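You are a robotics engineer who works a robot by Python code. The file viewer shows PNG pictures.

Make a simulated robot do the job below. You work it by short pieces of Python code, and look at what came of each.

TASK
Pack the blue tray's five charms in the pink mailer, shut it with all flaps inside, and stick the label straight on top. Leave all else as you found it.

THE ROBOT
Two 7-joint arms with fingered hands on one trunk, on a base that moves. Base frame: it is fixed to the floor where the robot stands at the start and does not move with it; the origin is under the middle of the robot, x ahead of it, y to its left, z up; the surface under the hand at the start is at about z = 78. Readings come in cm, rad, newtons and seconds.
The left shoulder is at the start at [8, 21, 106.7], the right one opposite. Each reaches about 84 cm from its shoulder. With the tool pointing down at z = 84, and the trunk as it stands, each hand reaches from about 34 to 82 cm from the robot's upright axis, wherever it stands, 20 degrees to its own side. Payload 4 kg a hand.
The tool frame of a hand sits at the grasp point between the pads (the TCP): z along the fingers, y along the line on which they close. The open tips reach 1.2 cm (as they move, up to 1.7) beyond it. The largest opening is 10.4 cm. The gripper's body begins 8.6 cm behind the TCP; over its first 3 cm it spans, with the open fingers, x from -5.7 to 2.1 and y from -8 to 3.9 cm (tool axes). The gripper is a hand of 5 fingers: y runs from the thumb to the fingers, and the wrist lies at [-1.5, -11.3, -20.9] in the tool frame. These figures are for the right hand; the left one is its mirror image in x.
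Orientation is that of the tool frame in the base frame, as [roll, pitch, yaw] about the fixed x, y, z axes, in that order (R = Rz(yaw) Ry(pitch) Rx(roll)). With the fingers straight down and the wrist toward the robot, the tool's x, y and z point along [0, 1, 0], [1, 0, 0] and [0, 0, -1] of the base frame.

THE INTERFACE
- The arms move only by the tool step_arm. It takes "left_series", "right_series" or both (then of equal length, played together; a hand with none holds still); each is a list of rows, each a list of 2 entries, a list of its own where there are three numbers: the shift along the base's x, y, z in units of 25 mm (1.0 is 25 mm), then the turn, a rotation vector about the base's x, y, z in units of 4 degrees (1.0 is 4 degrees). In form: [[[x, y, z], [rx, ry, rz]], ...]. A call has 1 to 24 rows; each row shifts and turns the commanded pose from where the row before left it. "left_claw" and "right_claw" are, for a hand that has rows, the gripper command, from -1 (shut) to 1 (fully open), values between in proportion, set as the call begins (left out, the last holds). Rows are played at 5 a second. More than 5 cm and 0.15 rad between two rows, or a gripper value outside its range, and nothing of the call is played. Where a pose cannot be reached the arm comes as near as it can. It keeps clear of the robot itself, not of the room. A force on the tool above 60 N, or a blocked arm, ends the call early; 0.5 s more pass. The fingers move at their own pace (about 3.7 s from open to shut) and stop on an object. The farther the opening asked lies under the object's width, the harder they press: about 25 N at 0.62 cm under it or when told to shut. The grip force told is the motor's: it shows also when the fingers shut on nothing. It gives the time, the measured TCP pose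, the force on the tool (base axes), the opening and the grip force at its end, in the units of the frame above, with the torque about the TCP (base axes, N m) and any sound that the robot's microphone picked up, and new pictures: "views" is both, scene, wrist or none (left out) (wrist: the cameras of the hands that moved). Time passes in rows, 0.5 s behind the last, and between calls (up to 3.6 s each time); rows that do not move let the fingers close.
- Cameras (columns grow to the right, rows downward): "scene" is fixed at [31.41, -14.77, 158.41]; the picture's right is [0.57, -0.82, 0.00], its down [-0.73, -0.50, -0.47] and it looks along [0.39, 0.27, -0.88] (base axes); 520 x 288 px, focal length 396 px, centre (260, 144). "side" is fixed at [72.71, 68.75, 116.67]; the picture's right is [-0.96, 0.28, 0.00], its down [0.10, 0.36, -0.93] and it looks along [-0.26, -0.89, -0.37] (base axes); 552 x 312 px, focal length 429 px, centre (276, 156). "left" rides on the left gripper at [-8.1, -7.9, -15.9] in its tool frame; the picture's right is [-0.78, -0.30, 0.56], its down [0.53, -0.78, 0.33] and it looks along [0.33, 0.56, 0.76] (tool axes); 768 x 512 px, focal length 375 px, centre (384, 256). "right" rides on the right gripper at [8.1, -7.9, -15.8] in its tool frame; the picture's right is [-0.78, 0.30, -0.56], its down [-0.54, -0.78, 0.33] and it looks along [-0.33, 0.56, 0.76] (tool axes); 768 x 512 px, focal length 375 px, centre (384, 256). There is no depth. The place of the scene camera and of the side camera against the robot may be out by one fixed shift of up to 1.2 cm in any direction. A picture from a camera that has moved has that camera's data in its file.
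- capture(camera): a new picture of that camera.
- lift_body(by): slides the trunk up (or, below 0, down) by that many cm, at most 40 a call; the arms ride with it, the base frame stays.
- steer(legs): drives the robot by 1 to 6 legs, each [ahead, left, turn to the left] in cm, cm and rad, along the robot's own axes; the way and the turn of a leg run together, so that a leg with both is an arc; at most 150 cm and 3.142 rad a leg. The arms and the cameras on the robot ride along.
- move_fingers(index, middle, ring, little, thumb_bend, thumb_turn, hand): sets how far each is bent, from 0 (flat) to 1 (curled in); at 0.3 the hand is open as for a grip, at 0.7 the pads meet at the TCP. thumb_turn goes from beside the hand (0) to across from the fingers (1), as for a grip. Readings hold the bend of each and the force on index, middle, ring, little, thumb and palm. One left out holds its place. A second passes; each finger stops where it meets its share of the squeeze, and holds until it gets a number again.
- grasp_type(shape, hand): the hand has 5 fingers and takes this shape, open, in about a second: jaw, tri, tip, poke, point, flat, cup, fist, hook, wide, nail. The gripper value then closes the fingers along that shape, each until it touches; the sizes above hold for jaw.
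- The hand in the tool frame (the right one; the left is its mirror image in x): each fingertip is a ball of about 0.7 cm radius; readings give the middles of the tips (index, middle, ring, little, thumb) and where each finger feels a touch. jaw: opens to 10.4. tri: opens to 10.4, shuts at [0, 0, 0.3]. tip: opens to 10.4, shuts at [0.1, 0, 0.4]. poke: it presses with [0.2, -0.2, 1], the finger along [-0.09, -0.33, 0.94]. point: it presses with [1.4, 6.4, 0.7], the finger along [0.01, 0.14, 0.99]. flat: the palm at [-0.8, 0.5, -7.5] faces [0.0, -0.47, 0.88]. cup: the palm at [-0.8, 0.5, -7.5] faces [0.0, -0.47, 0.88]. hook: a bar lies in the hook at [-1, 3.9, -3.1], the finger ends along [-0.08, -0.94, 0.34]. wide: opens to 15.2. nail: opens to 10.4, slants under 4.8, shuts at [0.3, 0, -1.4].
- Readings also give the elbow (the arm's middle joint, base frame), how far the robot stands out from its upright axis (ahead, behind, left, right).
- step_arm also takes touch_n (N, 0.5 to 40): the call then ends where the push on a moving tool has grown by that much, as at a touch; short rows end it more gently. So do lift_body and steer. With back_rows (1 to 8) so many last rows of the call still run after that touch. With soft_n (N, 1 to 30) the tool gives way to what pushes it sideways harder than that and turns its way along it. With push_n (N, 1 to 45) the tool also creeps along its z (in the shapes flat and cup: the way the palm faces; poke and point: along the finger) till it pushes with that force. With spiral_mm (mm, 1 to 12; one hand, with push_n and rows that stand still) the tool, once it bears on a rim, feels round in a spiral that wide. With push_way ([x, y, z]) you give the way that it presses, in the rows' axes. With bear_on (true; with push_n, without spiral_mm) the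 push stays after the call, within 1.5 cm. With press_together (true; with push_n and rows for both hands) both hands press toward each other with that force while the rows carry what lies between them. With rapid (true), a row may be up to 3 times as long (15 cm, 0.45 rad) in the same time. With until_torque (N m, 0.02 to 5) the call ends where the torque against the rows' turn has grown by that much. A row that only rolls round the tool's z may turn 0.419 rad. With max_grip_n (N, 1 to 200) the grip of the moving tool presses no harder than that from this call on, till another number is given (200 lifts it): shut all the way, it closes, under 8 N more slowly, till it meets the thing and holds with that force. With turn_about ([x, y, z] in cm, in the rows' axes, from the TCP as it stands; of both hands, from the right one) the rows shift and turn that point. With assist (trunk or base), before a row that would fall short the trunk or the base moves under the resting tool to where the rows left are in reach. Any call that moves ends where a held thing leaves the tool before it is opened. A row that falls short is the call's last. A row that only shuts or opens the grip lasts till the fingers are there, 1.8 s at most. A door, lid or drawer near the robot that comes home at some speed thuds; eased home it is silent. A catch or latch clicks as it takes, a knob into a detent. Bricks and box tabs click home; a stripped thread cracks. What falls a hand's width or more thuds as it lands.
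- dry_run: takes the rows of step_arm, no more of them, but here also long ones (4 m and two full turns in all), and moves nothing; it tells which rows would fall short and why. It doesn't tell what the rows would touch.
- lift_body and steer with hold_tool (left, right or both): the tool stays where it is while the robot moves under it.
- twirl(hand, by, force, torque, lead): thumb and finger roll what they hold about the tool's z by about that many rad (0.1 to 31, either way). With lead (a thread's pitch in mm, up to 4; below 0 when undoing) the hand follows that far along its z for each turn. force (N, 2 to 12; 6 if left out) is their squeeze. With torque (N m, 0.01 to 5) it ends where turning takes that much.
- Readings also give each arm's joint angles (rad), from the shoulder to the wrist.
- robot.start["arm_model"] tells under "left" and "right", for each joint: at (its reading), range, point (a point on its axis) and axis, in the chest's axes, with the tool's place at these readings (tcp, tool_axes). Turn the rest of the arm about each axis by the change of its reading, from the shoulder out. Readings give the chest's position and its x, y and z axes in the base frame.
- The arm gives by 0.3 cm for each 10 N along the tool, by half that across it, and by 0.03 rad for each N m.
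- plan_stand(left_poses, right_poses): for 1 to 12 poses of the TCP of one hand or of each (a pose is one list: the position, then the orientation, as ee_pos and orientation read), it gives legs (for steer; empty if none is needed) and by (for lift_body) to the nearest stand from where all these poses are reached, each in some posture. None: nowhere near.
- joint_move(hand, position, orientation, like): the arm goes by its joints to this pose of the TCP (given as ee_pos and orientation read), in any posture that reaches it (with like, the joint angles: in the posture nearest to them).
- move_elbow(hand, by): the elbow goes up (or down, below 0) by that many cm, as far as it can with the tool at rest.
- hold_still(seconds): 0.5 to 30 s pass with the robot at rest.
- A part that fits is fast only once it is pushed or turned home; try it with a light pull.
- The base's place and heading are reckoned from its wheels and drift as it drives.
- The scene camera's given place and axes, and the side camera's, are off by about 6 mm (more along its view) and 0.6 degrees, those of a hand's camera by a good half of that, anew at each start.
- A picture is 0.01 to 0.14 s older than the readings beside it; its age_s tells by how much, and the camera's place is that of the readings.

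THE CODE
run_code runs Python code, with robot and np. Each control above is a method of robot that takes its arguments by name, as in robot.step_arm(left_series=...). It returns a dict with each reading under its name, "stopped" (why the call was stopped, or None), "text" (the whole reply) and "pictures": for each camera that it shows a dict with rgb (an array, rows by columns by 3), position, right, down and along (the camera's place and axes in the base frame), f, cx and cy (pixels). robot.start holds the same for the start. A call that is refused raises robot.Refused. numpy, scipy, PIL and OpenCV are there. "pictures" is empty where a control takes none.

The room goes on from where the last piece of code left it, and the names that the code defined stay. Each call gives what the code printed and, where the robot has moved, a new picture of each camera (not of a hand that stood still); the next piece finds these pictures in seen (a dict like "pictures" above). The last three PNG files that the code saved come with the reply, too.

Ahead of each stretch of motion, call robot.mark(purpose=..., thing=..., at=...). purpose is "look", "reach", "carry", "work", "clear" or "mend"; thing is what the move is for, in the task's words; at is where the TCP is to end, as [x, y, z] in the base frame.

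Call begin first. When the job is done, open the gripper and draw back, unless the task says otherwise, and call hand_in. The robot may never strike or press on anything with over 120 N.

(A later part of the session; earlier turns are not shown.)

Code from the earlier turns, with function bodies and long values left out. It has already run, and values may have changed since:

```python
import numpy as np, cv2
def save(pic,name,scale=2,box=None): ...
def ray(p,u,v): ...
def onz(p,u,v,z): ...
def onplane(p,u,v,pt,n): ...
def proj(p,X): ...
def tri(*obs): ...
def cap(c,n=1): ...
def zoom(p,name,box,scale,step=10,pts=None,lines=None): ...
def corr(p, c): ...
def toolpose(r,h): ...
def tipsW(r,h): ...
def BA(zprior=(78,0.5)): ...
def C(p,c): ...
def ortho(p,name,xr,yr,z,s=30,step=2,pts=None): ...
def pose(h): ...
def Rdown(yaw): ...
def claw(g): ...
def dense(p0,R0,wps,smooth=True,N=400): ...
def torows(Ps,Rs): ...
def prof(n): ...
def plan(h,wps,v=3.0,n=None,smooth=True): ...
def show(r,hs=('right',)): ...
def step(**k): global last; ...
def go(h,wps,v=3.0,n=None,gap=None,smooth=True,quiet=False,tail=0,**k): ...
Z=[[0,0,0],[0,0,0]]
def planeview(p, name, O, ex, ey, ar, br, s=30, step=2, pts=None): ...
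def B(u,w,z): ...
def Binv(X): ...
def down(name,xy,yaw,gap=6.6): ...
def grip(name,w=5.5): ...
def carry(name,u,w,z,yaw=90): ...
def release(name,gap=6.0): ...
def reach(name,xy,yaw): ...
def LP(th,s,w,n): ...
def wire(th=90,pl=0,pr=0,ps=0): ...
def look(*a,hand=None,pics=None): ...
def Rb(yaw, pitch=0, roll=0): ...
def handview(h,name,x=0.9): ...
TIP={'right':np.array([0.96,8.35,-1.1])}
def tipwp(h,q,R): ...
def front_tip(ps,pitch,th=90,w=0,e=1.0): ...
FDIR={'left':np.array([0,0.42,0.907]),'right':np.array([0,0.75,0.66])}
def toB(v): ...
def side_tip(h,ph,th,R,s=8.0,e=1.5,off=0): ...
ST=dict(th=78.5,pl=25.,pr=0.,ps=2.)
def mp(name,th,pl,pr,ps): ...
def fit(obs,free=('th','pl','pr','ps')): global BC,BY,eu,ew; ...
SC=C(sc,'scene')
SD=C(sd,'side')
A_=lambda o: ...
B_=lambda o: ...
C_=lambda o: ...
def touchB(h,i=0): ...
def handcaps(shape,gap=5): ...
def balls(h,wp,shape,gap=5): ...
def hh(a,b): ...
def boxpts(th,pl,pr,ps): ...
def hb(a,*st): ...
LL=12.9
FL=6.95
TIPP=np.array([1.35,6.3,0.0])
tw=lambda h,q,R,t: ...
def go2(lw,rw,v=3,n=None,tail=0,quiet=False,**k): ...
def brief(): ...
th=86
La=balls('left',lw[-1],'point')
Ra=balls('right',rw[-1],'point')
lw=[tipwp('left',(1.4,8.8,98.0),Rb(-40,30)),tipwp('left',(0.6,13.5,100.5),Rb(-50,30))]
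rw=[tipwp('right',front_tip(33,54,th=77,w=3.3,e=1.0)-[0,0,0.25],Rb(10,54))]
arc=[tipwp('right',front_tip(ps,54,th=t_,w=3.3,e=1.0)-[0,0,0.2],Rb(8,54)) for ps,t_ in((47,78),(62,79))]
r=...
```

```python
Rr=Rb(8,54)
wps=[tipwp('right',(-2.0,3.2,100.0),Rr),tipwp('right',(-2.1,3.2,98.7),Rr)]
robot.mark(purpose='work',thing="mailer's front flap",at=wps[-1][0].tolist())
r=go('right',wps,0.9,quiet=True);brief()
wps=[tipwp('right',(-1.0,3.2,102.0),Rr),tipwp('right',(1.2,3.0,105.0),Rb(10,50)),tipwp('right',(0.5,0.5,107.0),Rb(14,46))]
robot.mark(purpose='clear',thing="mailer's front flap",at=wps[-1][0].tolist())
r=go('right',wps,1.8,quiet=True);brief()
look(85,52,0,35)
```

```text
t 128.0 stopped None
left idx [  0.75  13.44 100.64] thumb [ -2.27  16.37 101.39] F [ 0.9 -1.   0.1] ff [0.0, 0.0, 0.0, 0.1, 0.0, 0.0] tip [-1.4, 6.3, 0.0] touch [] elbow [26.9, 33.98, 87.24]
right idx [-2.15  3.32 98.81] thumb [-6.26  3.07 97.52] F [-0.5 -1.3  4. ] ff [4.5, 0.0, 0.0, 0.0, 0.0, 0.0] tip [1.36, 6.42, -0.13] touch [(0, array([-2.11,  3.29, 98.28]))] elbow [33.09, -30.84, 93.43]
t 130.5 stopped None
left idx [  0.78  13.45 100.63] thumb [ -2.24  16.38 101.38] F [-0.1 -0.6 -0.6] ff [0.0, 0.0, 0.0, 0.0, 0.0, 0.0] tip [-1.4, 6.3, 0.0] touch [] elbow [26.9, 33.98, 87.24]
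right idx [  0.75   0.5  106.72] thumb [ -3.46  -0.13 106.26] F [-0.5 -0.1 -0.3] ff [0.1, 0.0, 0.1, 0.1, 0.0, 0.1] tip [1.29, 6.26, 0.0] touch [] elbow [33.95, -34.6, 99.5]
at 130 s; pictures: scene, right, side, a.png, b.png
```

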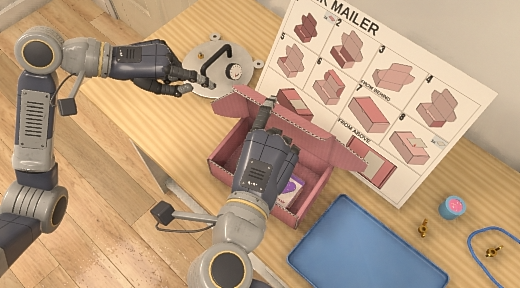

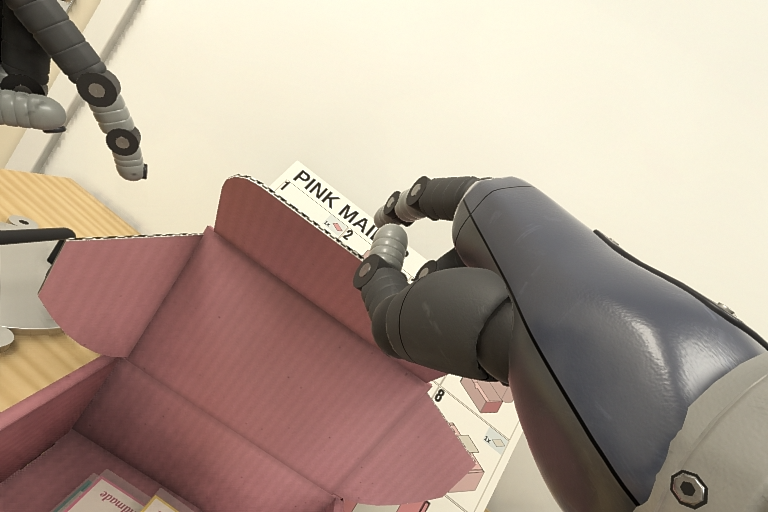

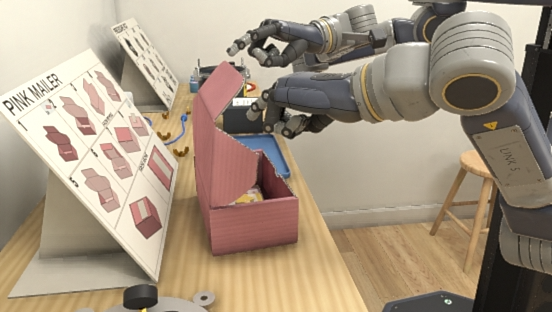

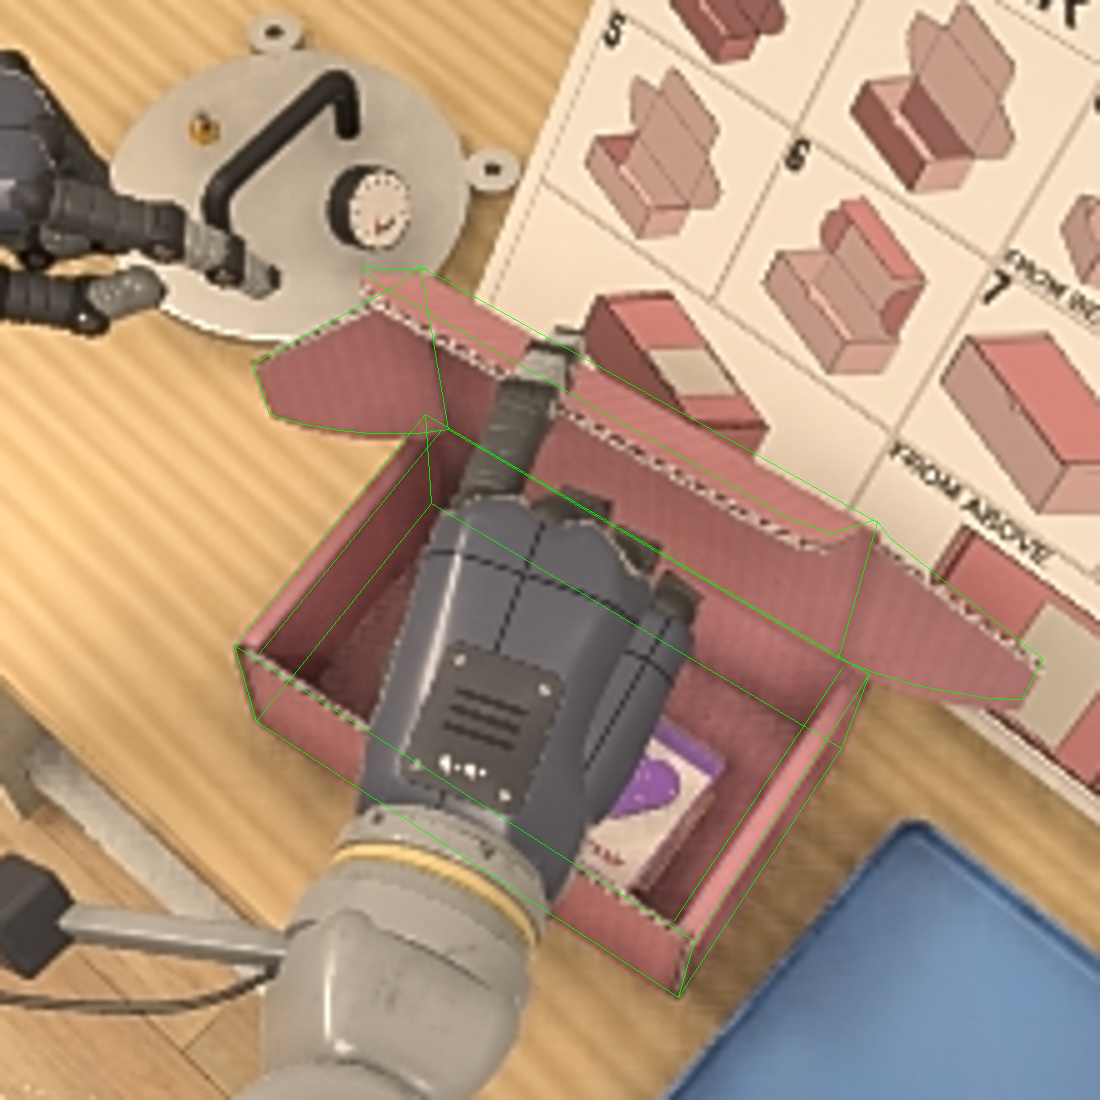

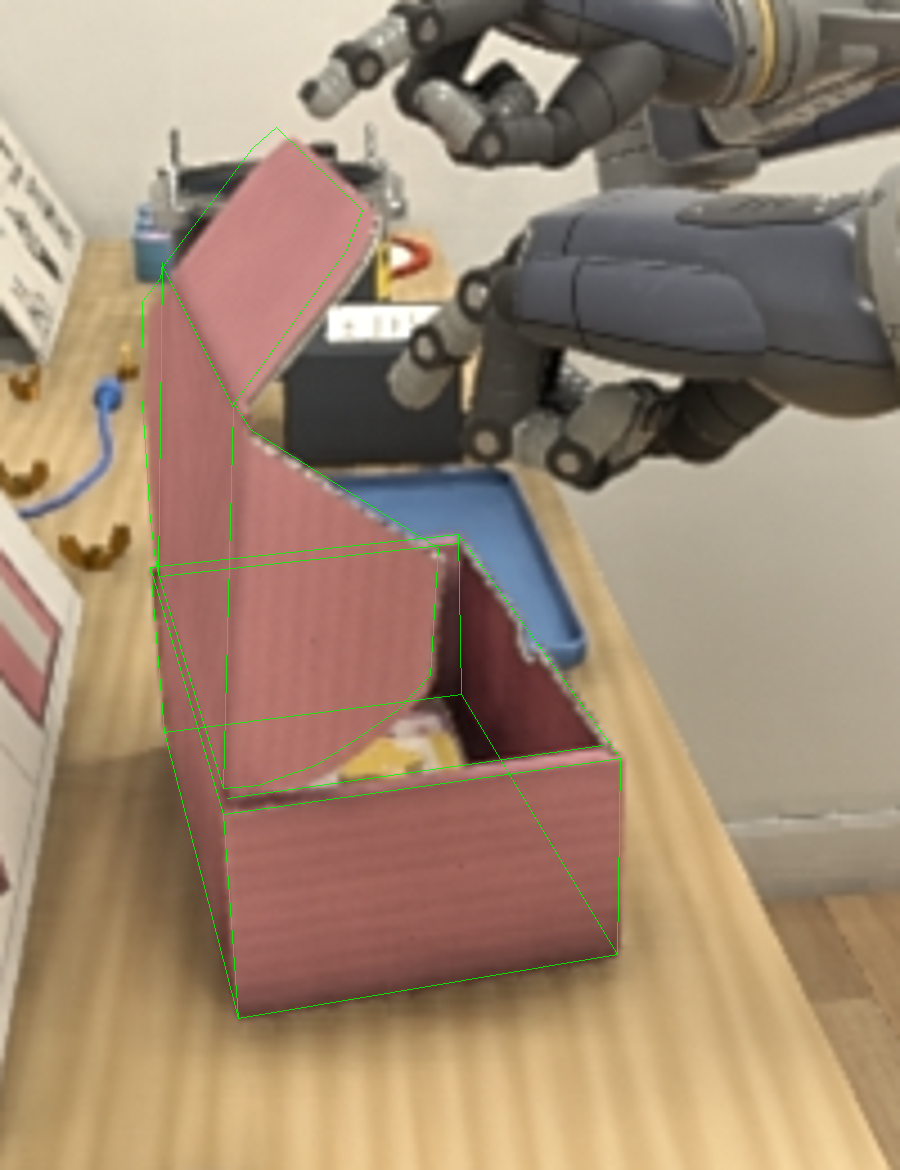

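```python
ST.update(th=84.5,pl=52.,pr=0.,ps=37.)
def poses(h,wps,n):
    p0,R0=pose(h);fp,fr,L=dense(p0,R0,wps);s=prof(n)*L;Ps=fp(s);Rs=fr(np.clip(s,0,L));return [(Ps[i],Rs[i]) for i in range(n+1)]
def check(lw,rw,n,ls='point',rs='point',lg=5,rg=5,st=None):
    st=st or tuple(ST.values())
    A=poses('left',lw,n) if lw else [pose('left')]*(n+1);Bq=poses('right',rw,n) if rw else [pose('right')]*(n+1)
    for i in range(1,n+1):
        a=balls('left',A[i],ls,lg);b=balls('right',Bq[i],rs,rg);c=hh(a,b)
        print(i,'L',hb(a,*st) if lw else '','R',hb(b,*st) if rw else '','hh',c[0],'zmin',round((a[0][:,2]-a[1]).min(),1),round((b[0][:,2]-b[1]).min(),1))
RLh=Rb(-28,40);f=toB(RLh.apply(FDIR['left']));nrm=np.cross(f,[0,1,0]);nrm/=np.linalg.norm(nrm);nrm*=np.sign(nrm[2])
hold=np.array([-6.4,-2.6,86.1])+1.3*f+0.72*nrm;print(hold)
lw=[tipwp('left',(-4,12.5,100.3),Rb(-45,31)),tipwp('left',(-6.5,2,93),Rb(-32,38)),tipwp('left',hold+[0,0,2.5],RLh),tipwp('left',hold+[0,0,0.6],RLh)]
RRf=Rb(50,35)
rw=[tipwp('right',(0.5,-12,106),Rb(30,40)),tipwp('right',(4.5,-20,99.5),Rb(45,36)),tipwp('right',(8.3,-18.2,93.6),RRf),tipwp('right',side_tip('right',-3,84.5,RRf,s=7.6,e=1.3),RRf)]
n=max(len(plan('left',lw,3)),len(plan('right',rw,3)));check(lw,rw,n)
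print(robot.dry_run(left_series=plan('left',lw,n=n),right_series=plan('right',rw,n=n))['text'])
```

```text
[-5.02 -3.14 86.13]
1 L {} R {} hh 13.4 zmin 99.8 104.0
2 L {} R {} hh 14.7 zmin 99.8 104.1
3 L {} R {} hh 16.7 zmin 99.6 104.2
4 L {} R {'F': (1.4, [1.4, 6.3, 0.0])} hh 18.5 zmin 99.4 104.2
5 L {} R {'F': (1.3, [1.4, 6.3, 0.0])} hh 20.0 zmin 98.9 104.2
6 L {} R {'F': (1.3, [1.4, 6.3, 0.0])} hh 21.0 zmin 98.0 104.1
7 L {} R {} hh 21.8 zmin 96.9 104.1
8 L {} R {} hh 22.5 zmin 95.6 103.6
9 L {} R {} hh 23.3 zmin 94.2 102.5
10 L {} R {} hh 23.8 zmin 92.8 101.0
11 L {} R {} hh 23.8 zmin 91.5 99.4
12 L {} R {} hh 22.9 zmin 90.4 97.9
13 L {} R {} hh 21.3 zmin 89.2 95.8
14 L {} R {} hh 19.9 zmin 87.9 93.5
15 L {} R {} hh 19.2 zmin 86.5 92.2
16 L {'wall': (0.6, [4.0, 2.0, -3.6])} R {'R': (1.0, [1.3, 6.0, -0.8])} hh 18.3 zmin 85.4 91.9
17 L {'wall': (0.2, [4.0, 2.0, -3.6])} R {'R': (0.3, [1.3, 5.8, -1.3])} hh 17.7 zmin 84.8 91.8
every row is in reach
left fingertips at the last pose, as now bent (base frame): [[54.9, -0.5, 86.5], [48.0, 5.8, 86.4], [48.1, 7.4, 86.6], [48.5, 8.6, 86.9], [51.0, 1.1, 86.5]]
right fingertips at the last pose, as now bent (base frame): [[67.3, -13.6, 93.2], [63.3, -22.0, 94.0], [64.1, -23.4, 94.2], [64.9, -24.4, 94.6], [64.3, -16.6, 93.6]]
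at 130 s; pictures: scene, side
```

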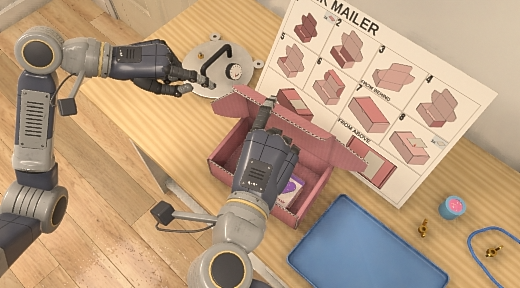

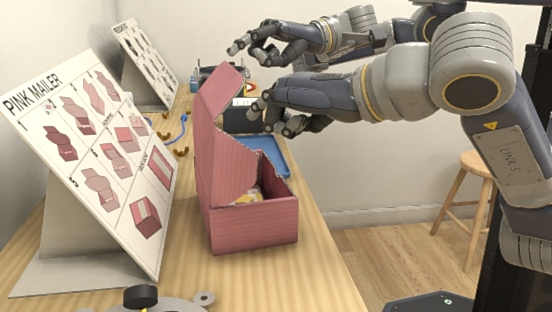

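```python
RLh=Rb(-18,38);f=toB(RLh.apply(FDIR['left']));nrm=np.cross(f,[0,1,0]);nrm/=np.linalg.norm(nrm);nrm*=np.sign(nrm[2])
hold=np.array([-6.4,-2.8,86.1])+1.3*f+0.72*nrm
lw=[tipwp('left',(-4,12.5,100.3),Rb(-43,31)),tipwp('left',(-6.5,2,93),Rb(-24,37)),tipwp('left',hold+[0,0,2.5],RLh),tipwp('left',hold+[0,0,0.5],RLh)]
robot.mark(purpose='reach',thing="mailer's right flap",at=rw[-1][0].tolist())
r=go2(lw,rw,3,max_grip_n=200)
assert not r['stopped']
robot.mark(purpose='work',thing="pink mailer (hold it down)",at=lw[-1][0].tolist())
r=step(left_series=[Z]*4,push_n=12,push_way=[0,0,-1],bear_on=True);brief()
look(*ST.values(),hand='left')
```

```text
t 135.0 stopped None
left idx [-5.05 -3.09 86.37] thumb [-9.22 -2.16 86.54] F [0.6 0.1 0.2] ff [0.0, 0.0, 0.0, 0.1, 0.0, 0.1] tip [-1.4, 6.3, 0.0] touch [] elbow [7.08, 22.38, 76.72]
right idx [  7.35 -16.31  93.2 ] thumb [  4.31 -19.3   93.54] F [0.  0.4 0.2] ff [0.0, 0.0, 0.0, 0.1, 0.0, 0.1] tip [1.29, 6.26, 0.0] touch [] elbow [23.7, -43.68, 95.24]
t 136.3 stopped None
left idx [-4.74 -3.09 85.4 ] thumb [-9.22 -2.07 84.9 ] F [ 0.28 -0.14  2.05] ff [4.8, 0.1, 0.0, 0.0, 0.0, 0.0] tip [-1.39, 6.93, -0.27] touch [(0, array([-6.51, -2.54, 85.93]))] elbow [5.35, 21.73, 76.7]
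right idx [  7.33 -16.33  93.21] thumb [  4.29 -19.32  93.55] F [ 0.1  -0.28 -0.16] ff [0.0, 0.1, 0.1, 0.0, 0.0, 0.0] tip [1.29, 6.26, 0.0] touch [] elbow [23.7, -43.68, 95.24]
  > left_still pressing with: 12
at 136 s; pictures: scene, right, left, side, a.png, b.png, c.png
```

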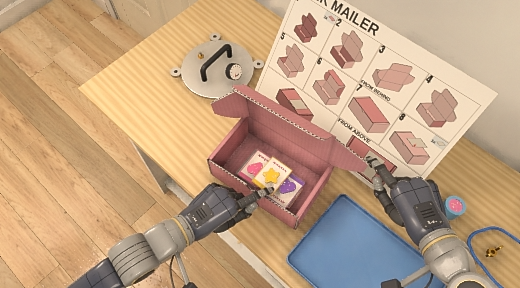

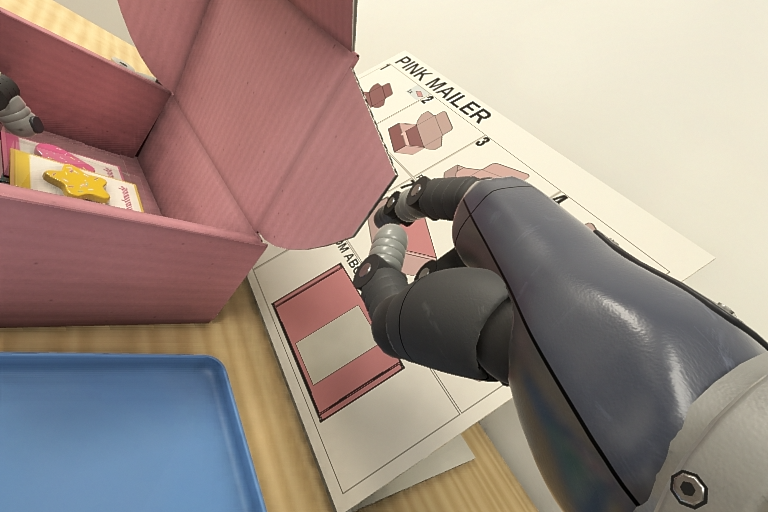

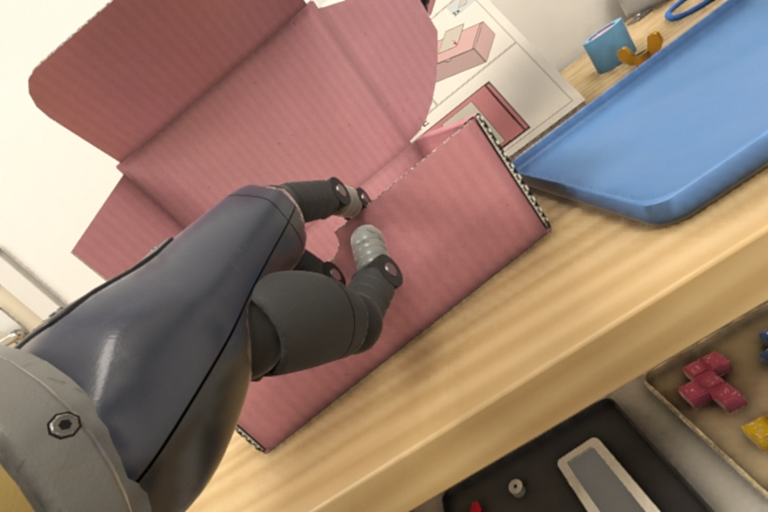

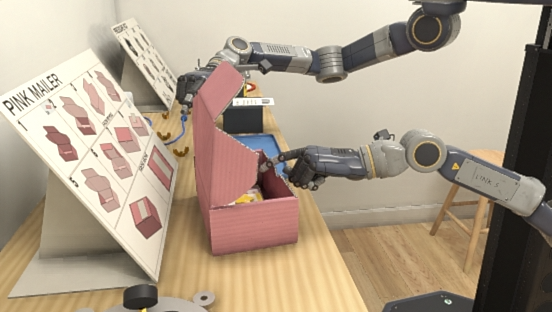

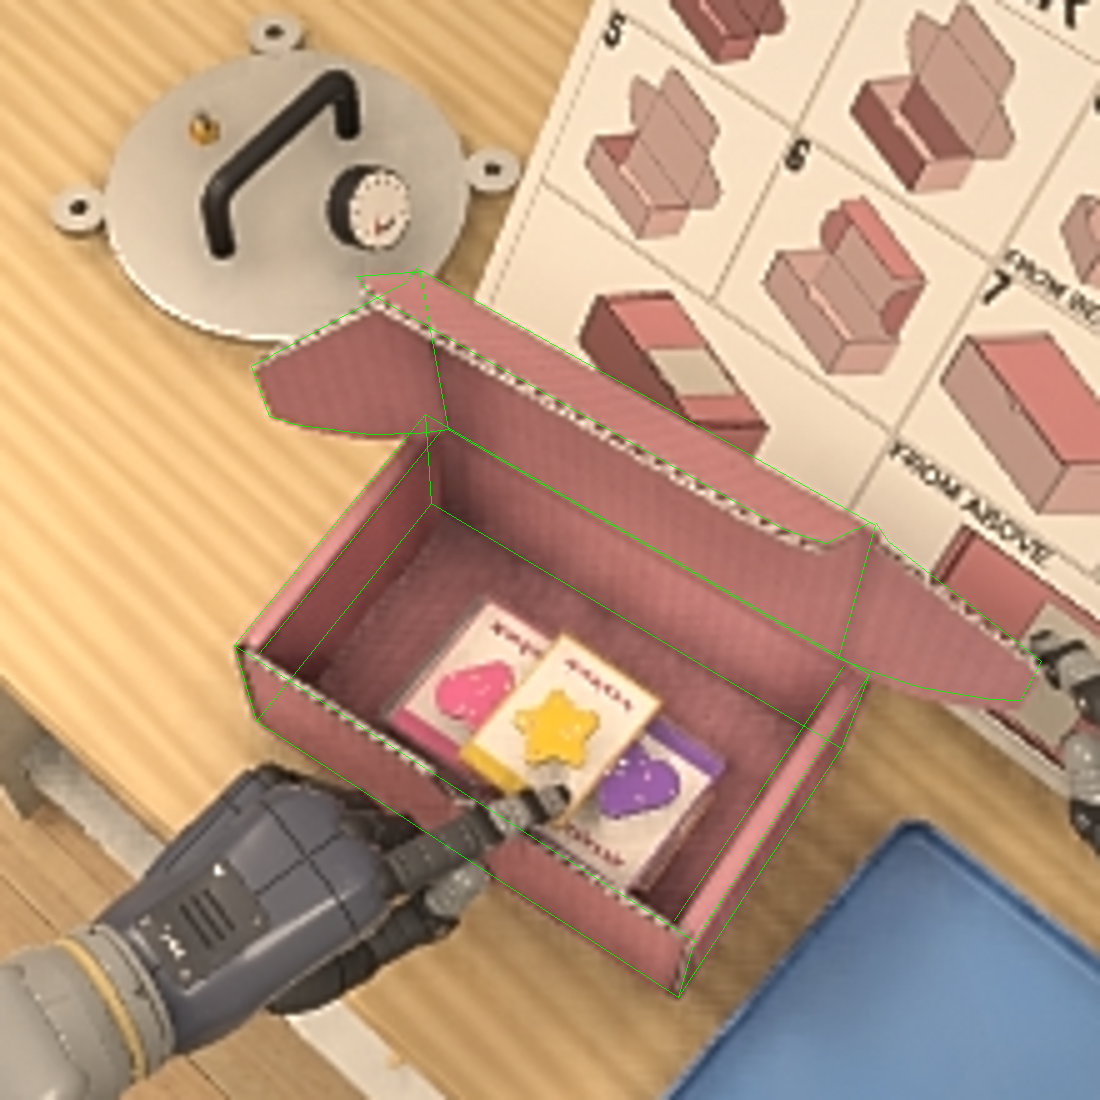

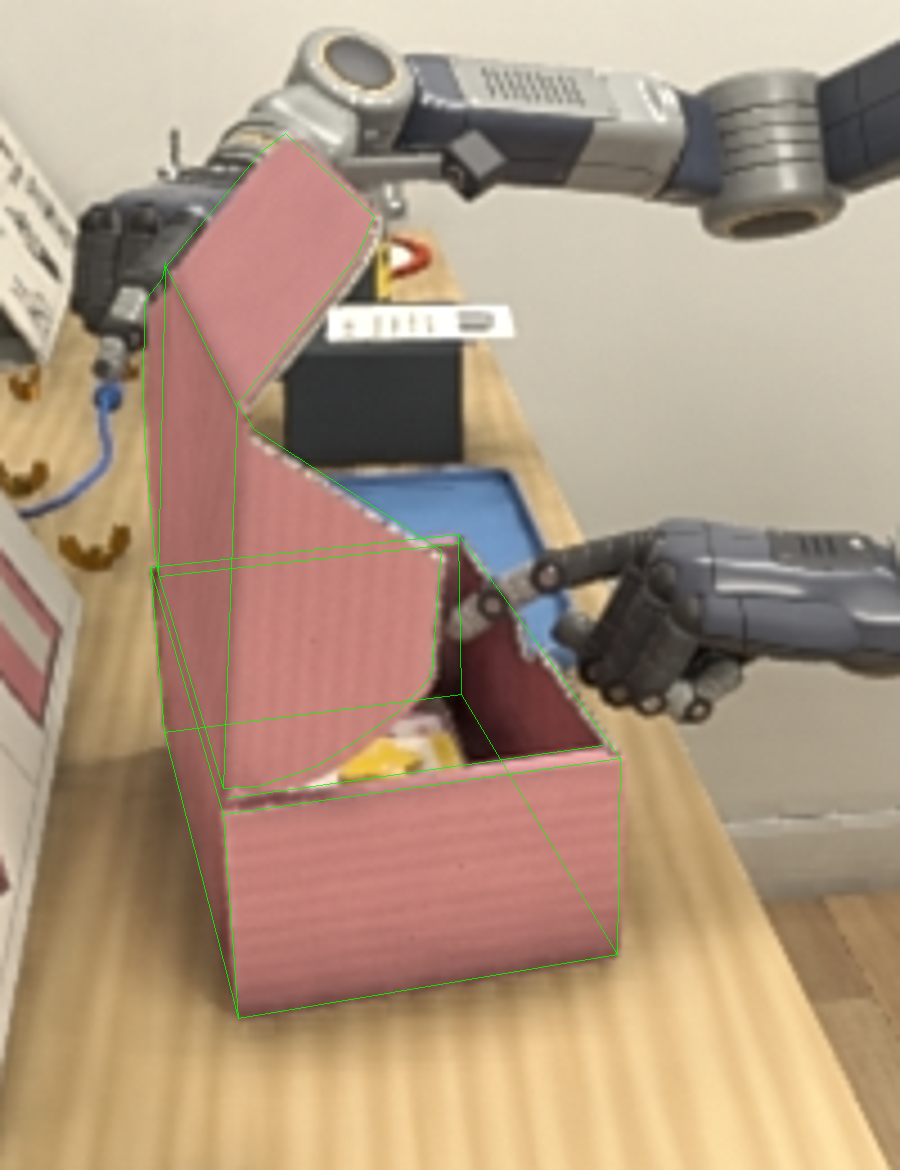

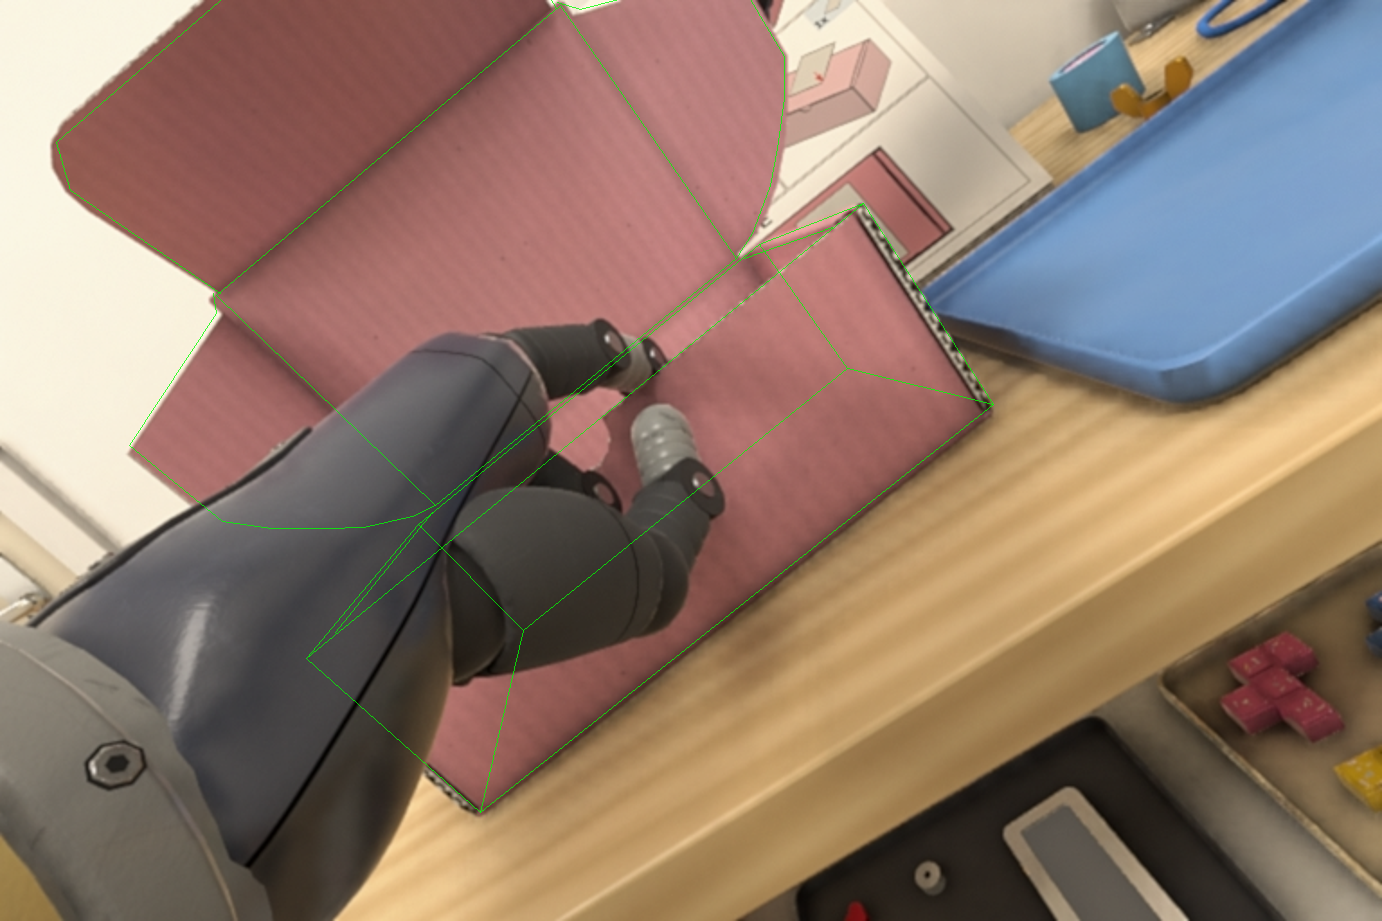

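```python
RLh=Rb(-6,10);cpt=np.array([0.9,1.7,-2.85])   # underside of the curled middle finger
pf=B(-6.5,-1.8,86.0)-RLh.apply(cpt)
p,R=pose('left')
lw=[(p+[0.3,0,2.5],Rb(-15,32)),(pf+[-0.5,0,2.4],Rb(-7,12)),(pf+[0,0,1.1],RLh)]
n=len(plan('left',lw,2));check(lw,None,n)
Ra=balls('right',tipwp('right',side_tip('right',104,82,RRf,s=7.6,e=1.3),RRf),'point');La=balls('left',(pf,RLh),'point');print(hh(La,Ra),hb(La,80,52,106,37),Binv(pf+RLh.apply(TIP['left'])))
robot.mark(purpose='work',thing="pink mailer (hold it down)",at=pf.tolist())
r=go('left',lw,2,quiet=True);brief()
r=step(left_series=[Z]*4,push_n=16,push_way=[0,0,-1],bear_on=True);brief()
look(*ST.values())
```

```text
1 L {'wall': (-0.4, [-1.3, 5.7, -1.7])} R  hh 18.2 zmin 83.7 91.9
2 L {'wall': (0.7, [-1.3, 5.8, -1.3])} R  hh 17.6 zmin 85.1 91.9
3 L {'wall': (1.4, [-1.8, 3.0, -2.7])} R  hh 17.0 zmin 86.1 91.9
4 L {} R  hh 16.2 zmin 86.4 91.9
5 L {} R  hh 15.4 zmin 86.3 91.9
6 L {} R  hh 15.0 zmin 86.0 91.9
7 L {'wall': (1.3, [-1.8, 2.6, -2.9])} R  hh 15.1 zmin 85.2 91.9
8 L {'wall': (0.5, [-1.9, 2.1, -3.0])} R  hh 15.3 zmin 84.3 91.9
(np.float64(6.1), [-1.1, 4.5, -4.6], [1.4, 6.3, 0.0]) {'wall': (-0.6, [-1.9, 2.1, -3.0])} [-1.76 -4.56 83.99]
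t 138.3 stopped None
left idx [-1.86 -4.72 84.93] thumb [-5.57 -4.74 87.05] F [ 0.2 -0.   0.4] ff [0.0, 0.0, 0.0, 0.0, 0.5, 0.0] tip [-1.39, 6.31, -0.02] touch [(4, array([-7.05, -4.41, 86.02]))] elbow [24.53, 20.41, 81.33]
right idx [  7.34 -16.32  93.22] thumb [  4.3  -19.31  93.56] F [ 0.2 -0.1  0.2] ff [0.0, 0.0, 0.1, 0.0, 0.0, 0.0] tip [1.29, 6.26, 0.0] touch [] elbow [23.72, -44.05, 95.07]
t 139.6 stopped None
left idx [-1.85 -4.78 84.49] thumb [-5.41 -4.66 86.89] F [-3.08  0.44 10.24] ff [0.0, 0.0, 0.0, 0.1, 15.3, 0.0] tip [-1.39, 6.31, -0.02] touch [(4, array([-6.79, -4.47, 85.89]))] elbow [23.62, 20.35, 81.15]
right idx [  7.38 -16.4   93.24] thumb [  4.34 -19.38  93.58] F [ 0.05  0.08 -0.12] ff [0.0, 0.1, 0.1, 0.0, 0.0, 0.0] tip [1.29, 6.26, 0.0] touch [] elbow [24.06, -43.69, 94.95]
  > left_still pressing with: 16
at 140 s; pictures: scene, left, side, a.png, b.png
```

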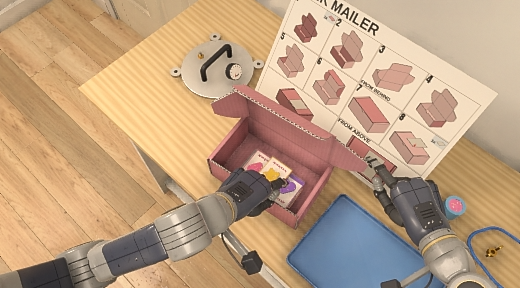

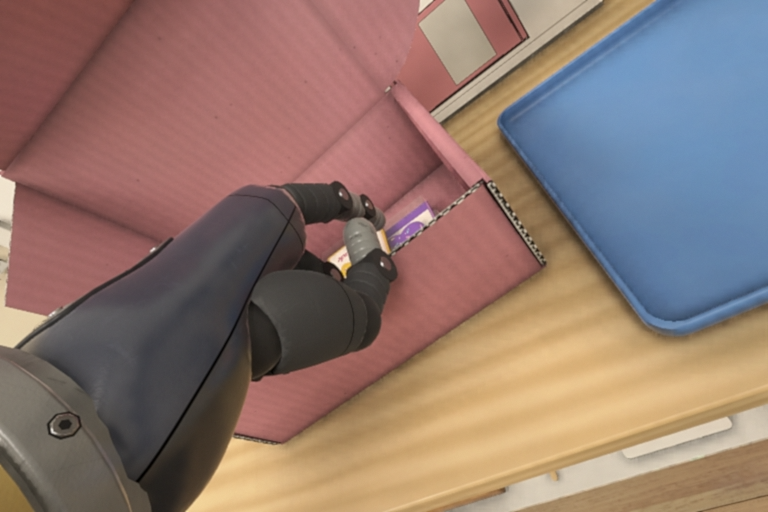

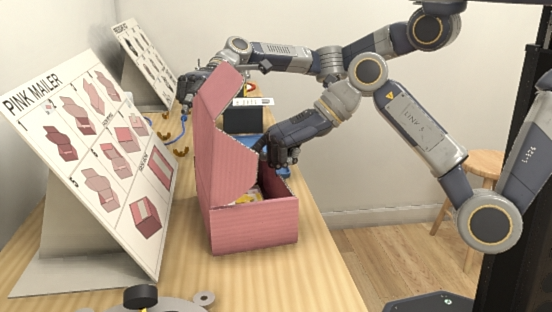

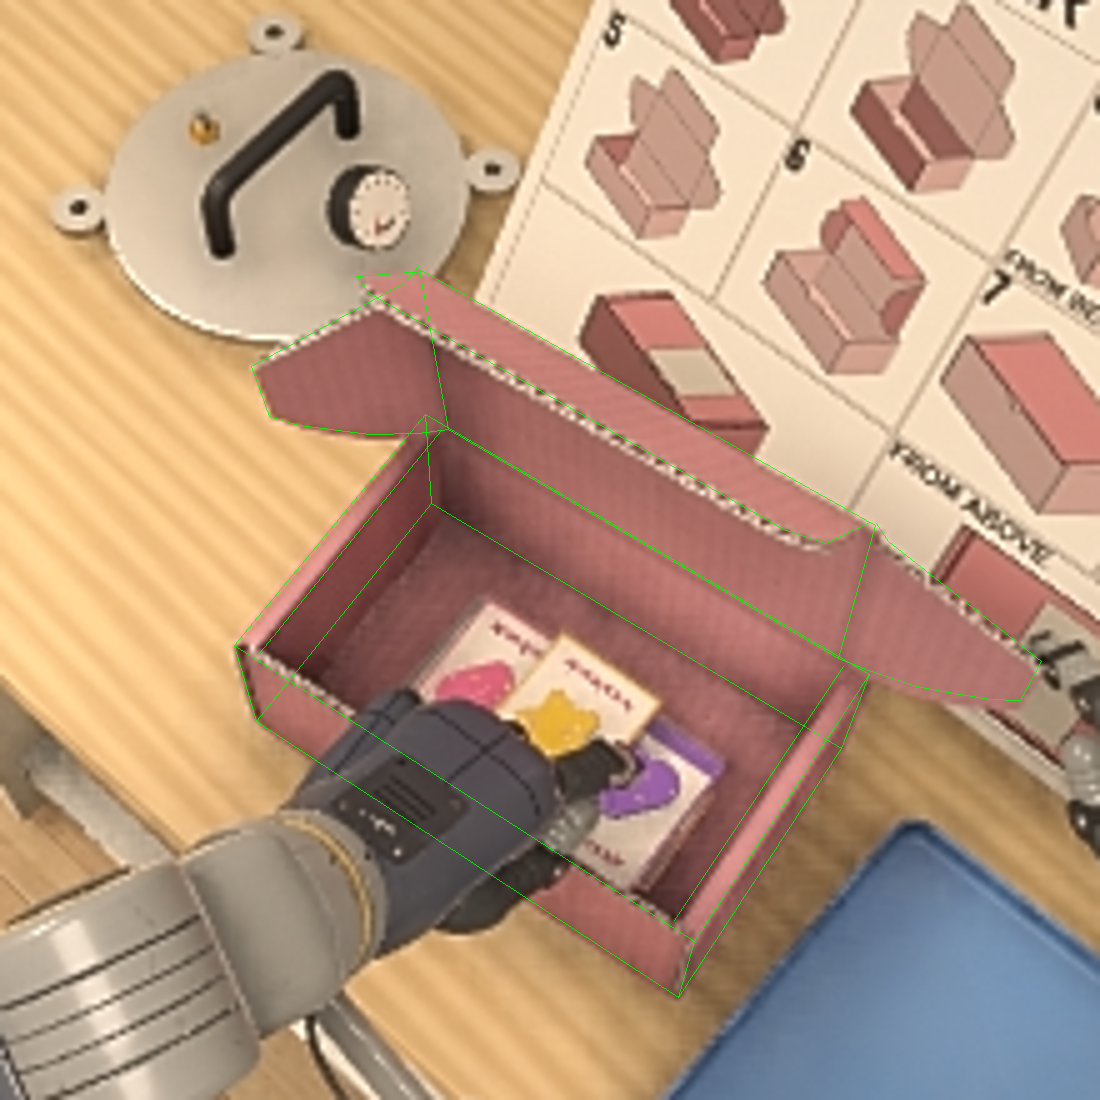

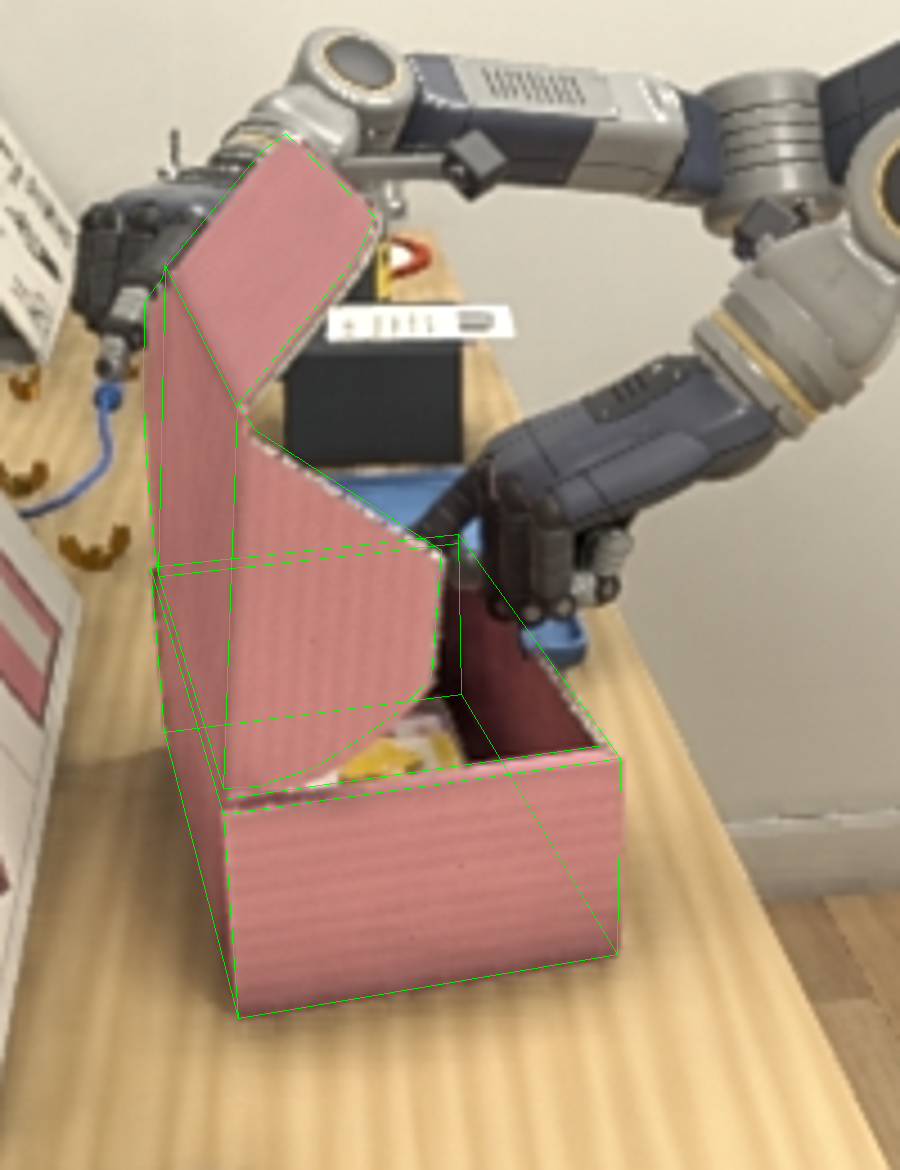

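```python
arc=[tipwp('right',side_tip('right',ph,t_,RRf,s=7.6,e=1.4,off=-0.15),RRf) for ph,t_ in((2,82),(16,78),(33,78),(50,79))]
robot.mark(purpose='work',thing="mailer's right flap",at=arc[-1][0].tolist())
r=go('right',arc,0.9,tail=2,quiet=True);brief()
look(79,52,50,37)
```

```text
t 142.7 stopped None
left idx [-1.82 -4.7  85.22] thumb [-5.54 -4.66 87.1 ] F [-0.86 -0.72 16.79] ff [0.1, 0.0, 0.1, 0.0, 16.5, 0.0] tip [-1.39, 6.31, -0.02] touch [(4, array([-7.07, -4.29, 86.14]))] elbow [24.14, 20.56, 81.4]
right idx [  1.03 -13.76  91.94] thumb [ -1.8  -16.73  92.34] F [ 1.59 -1.13  1.06] ff [2.0, 0.0, 0.0, 0.1, 0.1, 0.0] tip [1.45, 6.07, 0.0] touch [(0, array([  0.99, -13.07,  91.86]))] elbow [19.45, -45.45, 93.61]
  > left_still pressing with: 16
at 143 s; pictures: scene, right, left, side, a.png, b.png
```

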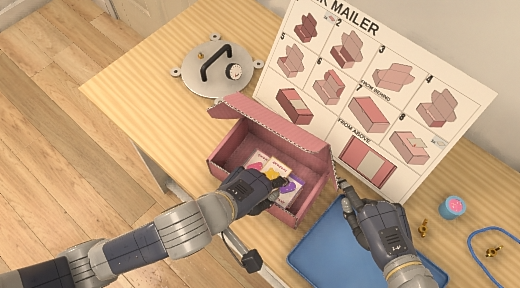

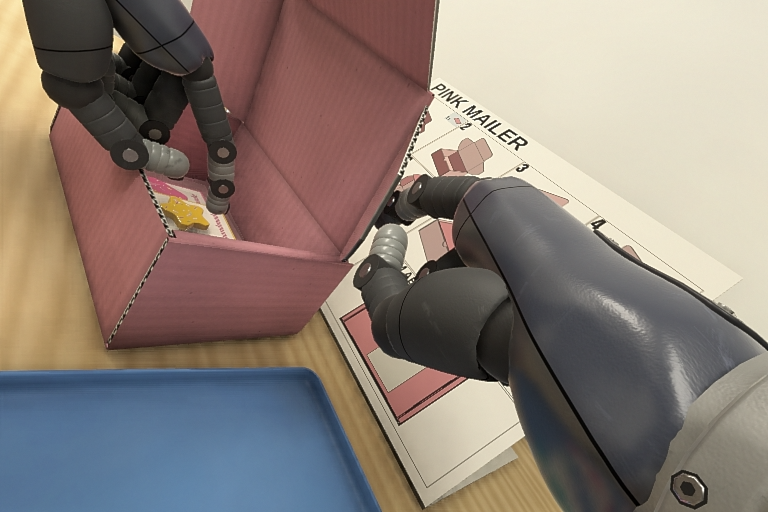

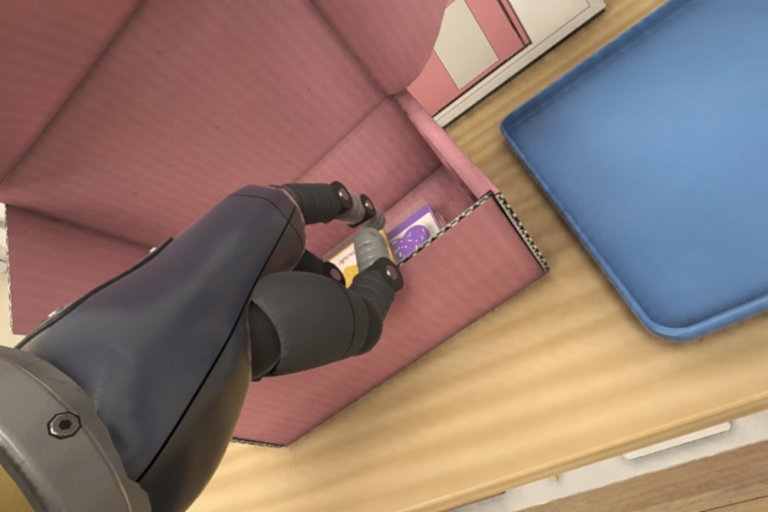

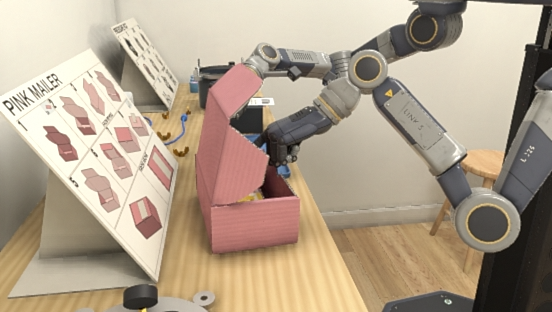

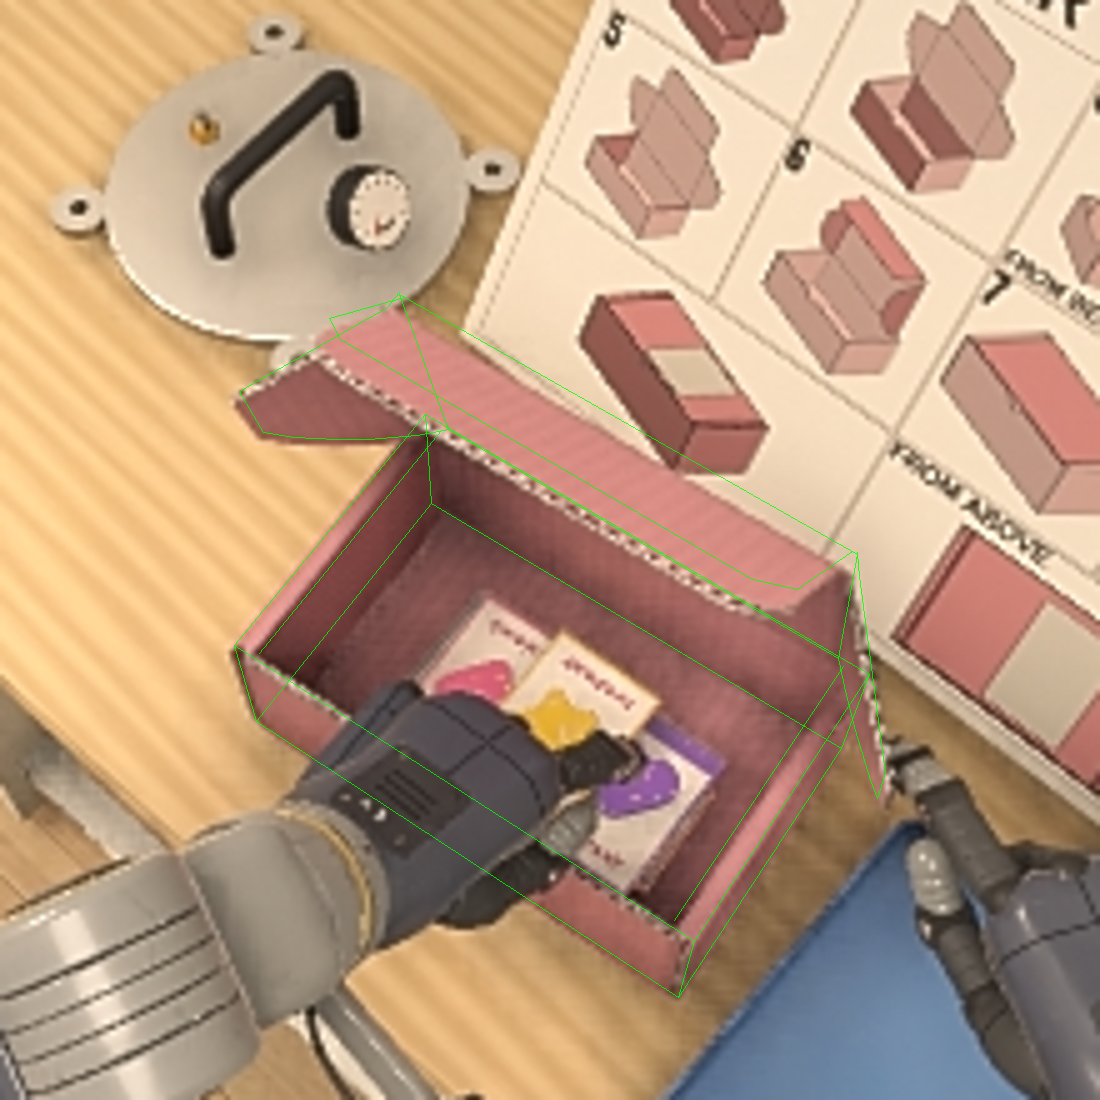

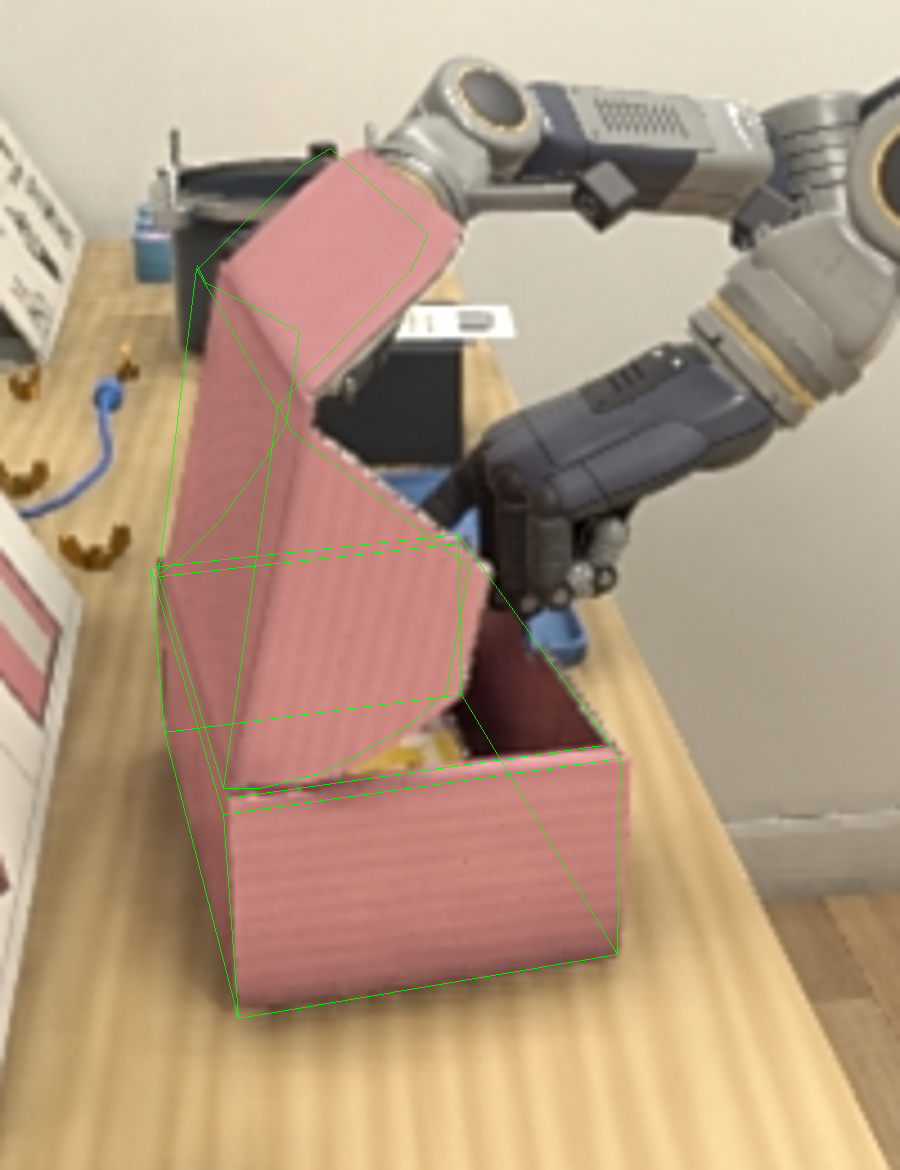

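```python
arc=[tipwp('right',side_tip('right',ph,t_,Rb(yw,35),s=7.8,e=1.4,off=-0.1),Rb(yw,35)) for ph,t_,yw in((66,81,52),(85,83,55),(103,84,58))]
robot.mark(purpose='work',thing="mailer's right flap",at=arc[-1][0].tolist())
r=go('right',arc,1.0,quiet=True);brief()
s8=cap('scene',2);d8=cap('side',2)
Rr=Rb(58,35)
back=[tipwp('right',side_tip('right',ph,84,Rr,s=8.6,e=1.6),Rr) for ph in(78,52)]
r=go('right',back,1.5,quiet=True);brief()
look(84,52,52,37);zoom(C(s8,'scene'),'c.png',(160,30,380,250),5,0,lines=wire(84,52,103,37))
```

```text
t 145.3 stopped None
left idx [-1.65 -4.69 84.84] thumb [-5.33 -4.8  87.03] F [-0.9 -0.6 14.8] ff [0.0, 0.1, 0.1, 0.1, 15.5, 0.0] tip [-1.39, 6.31, -0.02] touch [(4, array([-6.8 , -4.39, 85.91]))] elbow [23.88, 20.62, 81.02]
right idx [ 0.56 -9.3  92.78] thumb [ -1.9  -12.79  92.95] F [ 0.1 -1.8  1.4] ff [1.1, 0.1, 0.0, 0.0, 0.0, 0.1] tip [1.41, 6.36, -0.13] touch [(0, array([ 0.55, -8.36, 92.54]))] elbow [22.92, -43.72, 93.68]
  > left_still pressing with: 16
t 146.8 stopped None
left idx [-1.65 -4.72 84.84] thumb [-5.3  -4.65 87.03] F [-0.9 -0.9 16.2] ff [0.1, 0.0, 0.1, 0.1, 15.4, 0.0] tip [-1.39, 6.31, -0.02] touch [(4, array([-6.75, -4.42, 85.95]))] elbow [23.82, 20.47, 81.44]
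right idx [  1.79 -13.61  93.28] thumb [ -0.63 -17.11  93.64] F [-0.7  0.   0.5] ff [0.1, 0.1, 0.1, 0.0, 0.0, 0.0] tip [1.49, 6.25, 0.03] touch [] elbow [22.47, -44.37, 94.04]
  > left_still pressing with: 16
at 147 s; pictures: scene, right, side, a.png, b.png, c.png
```

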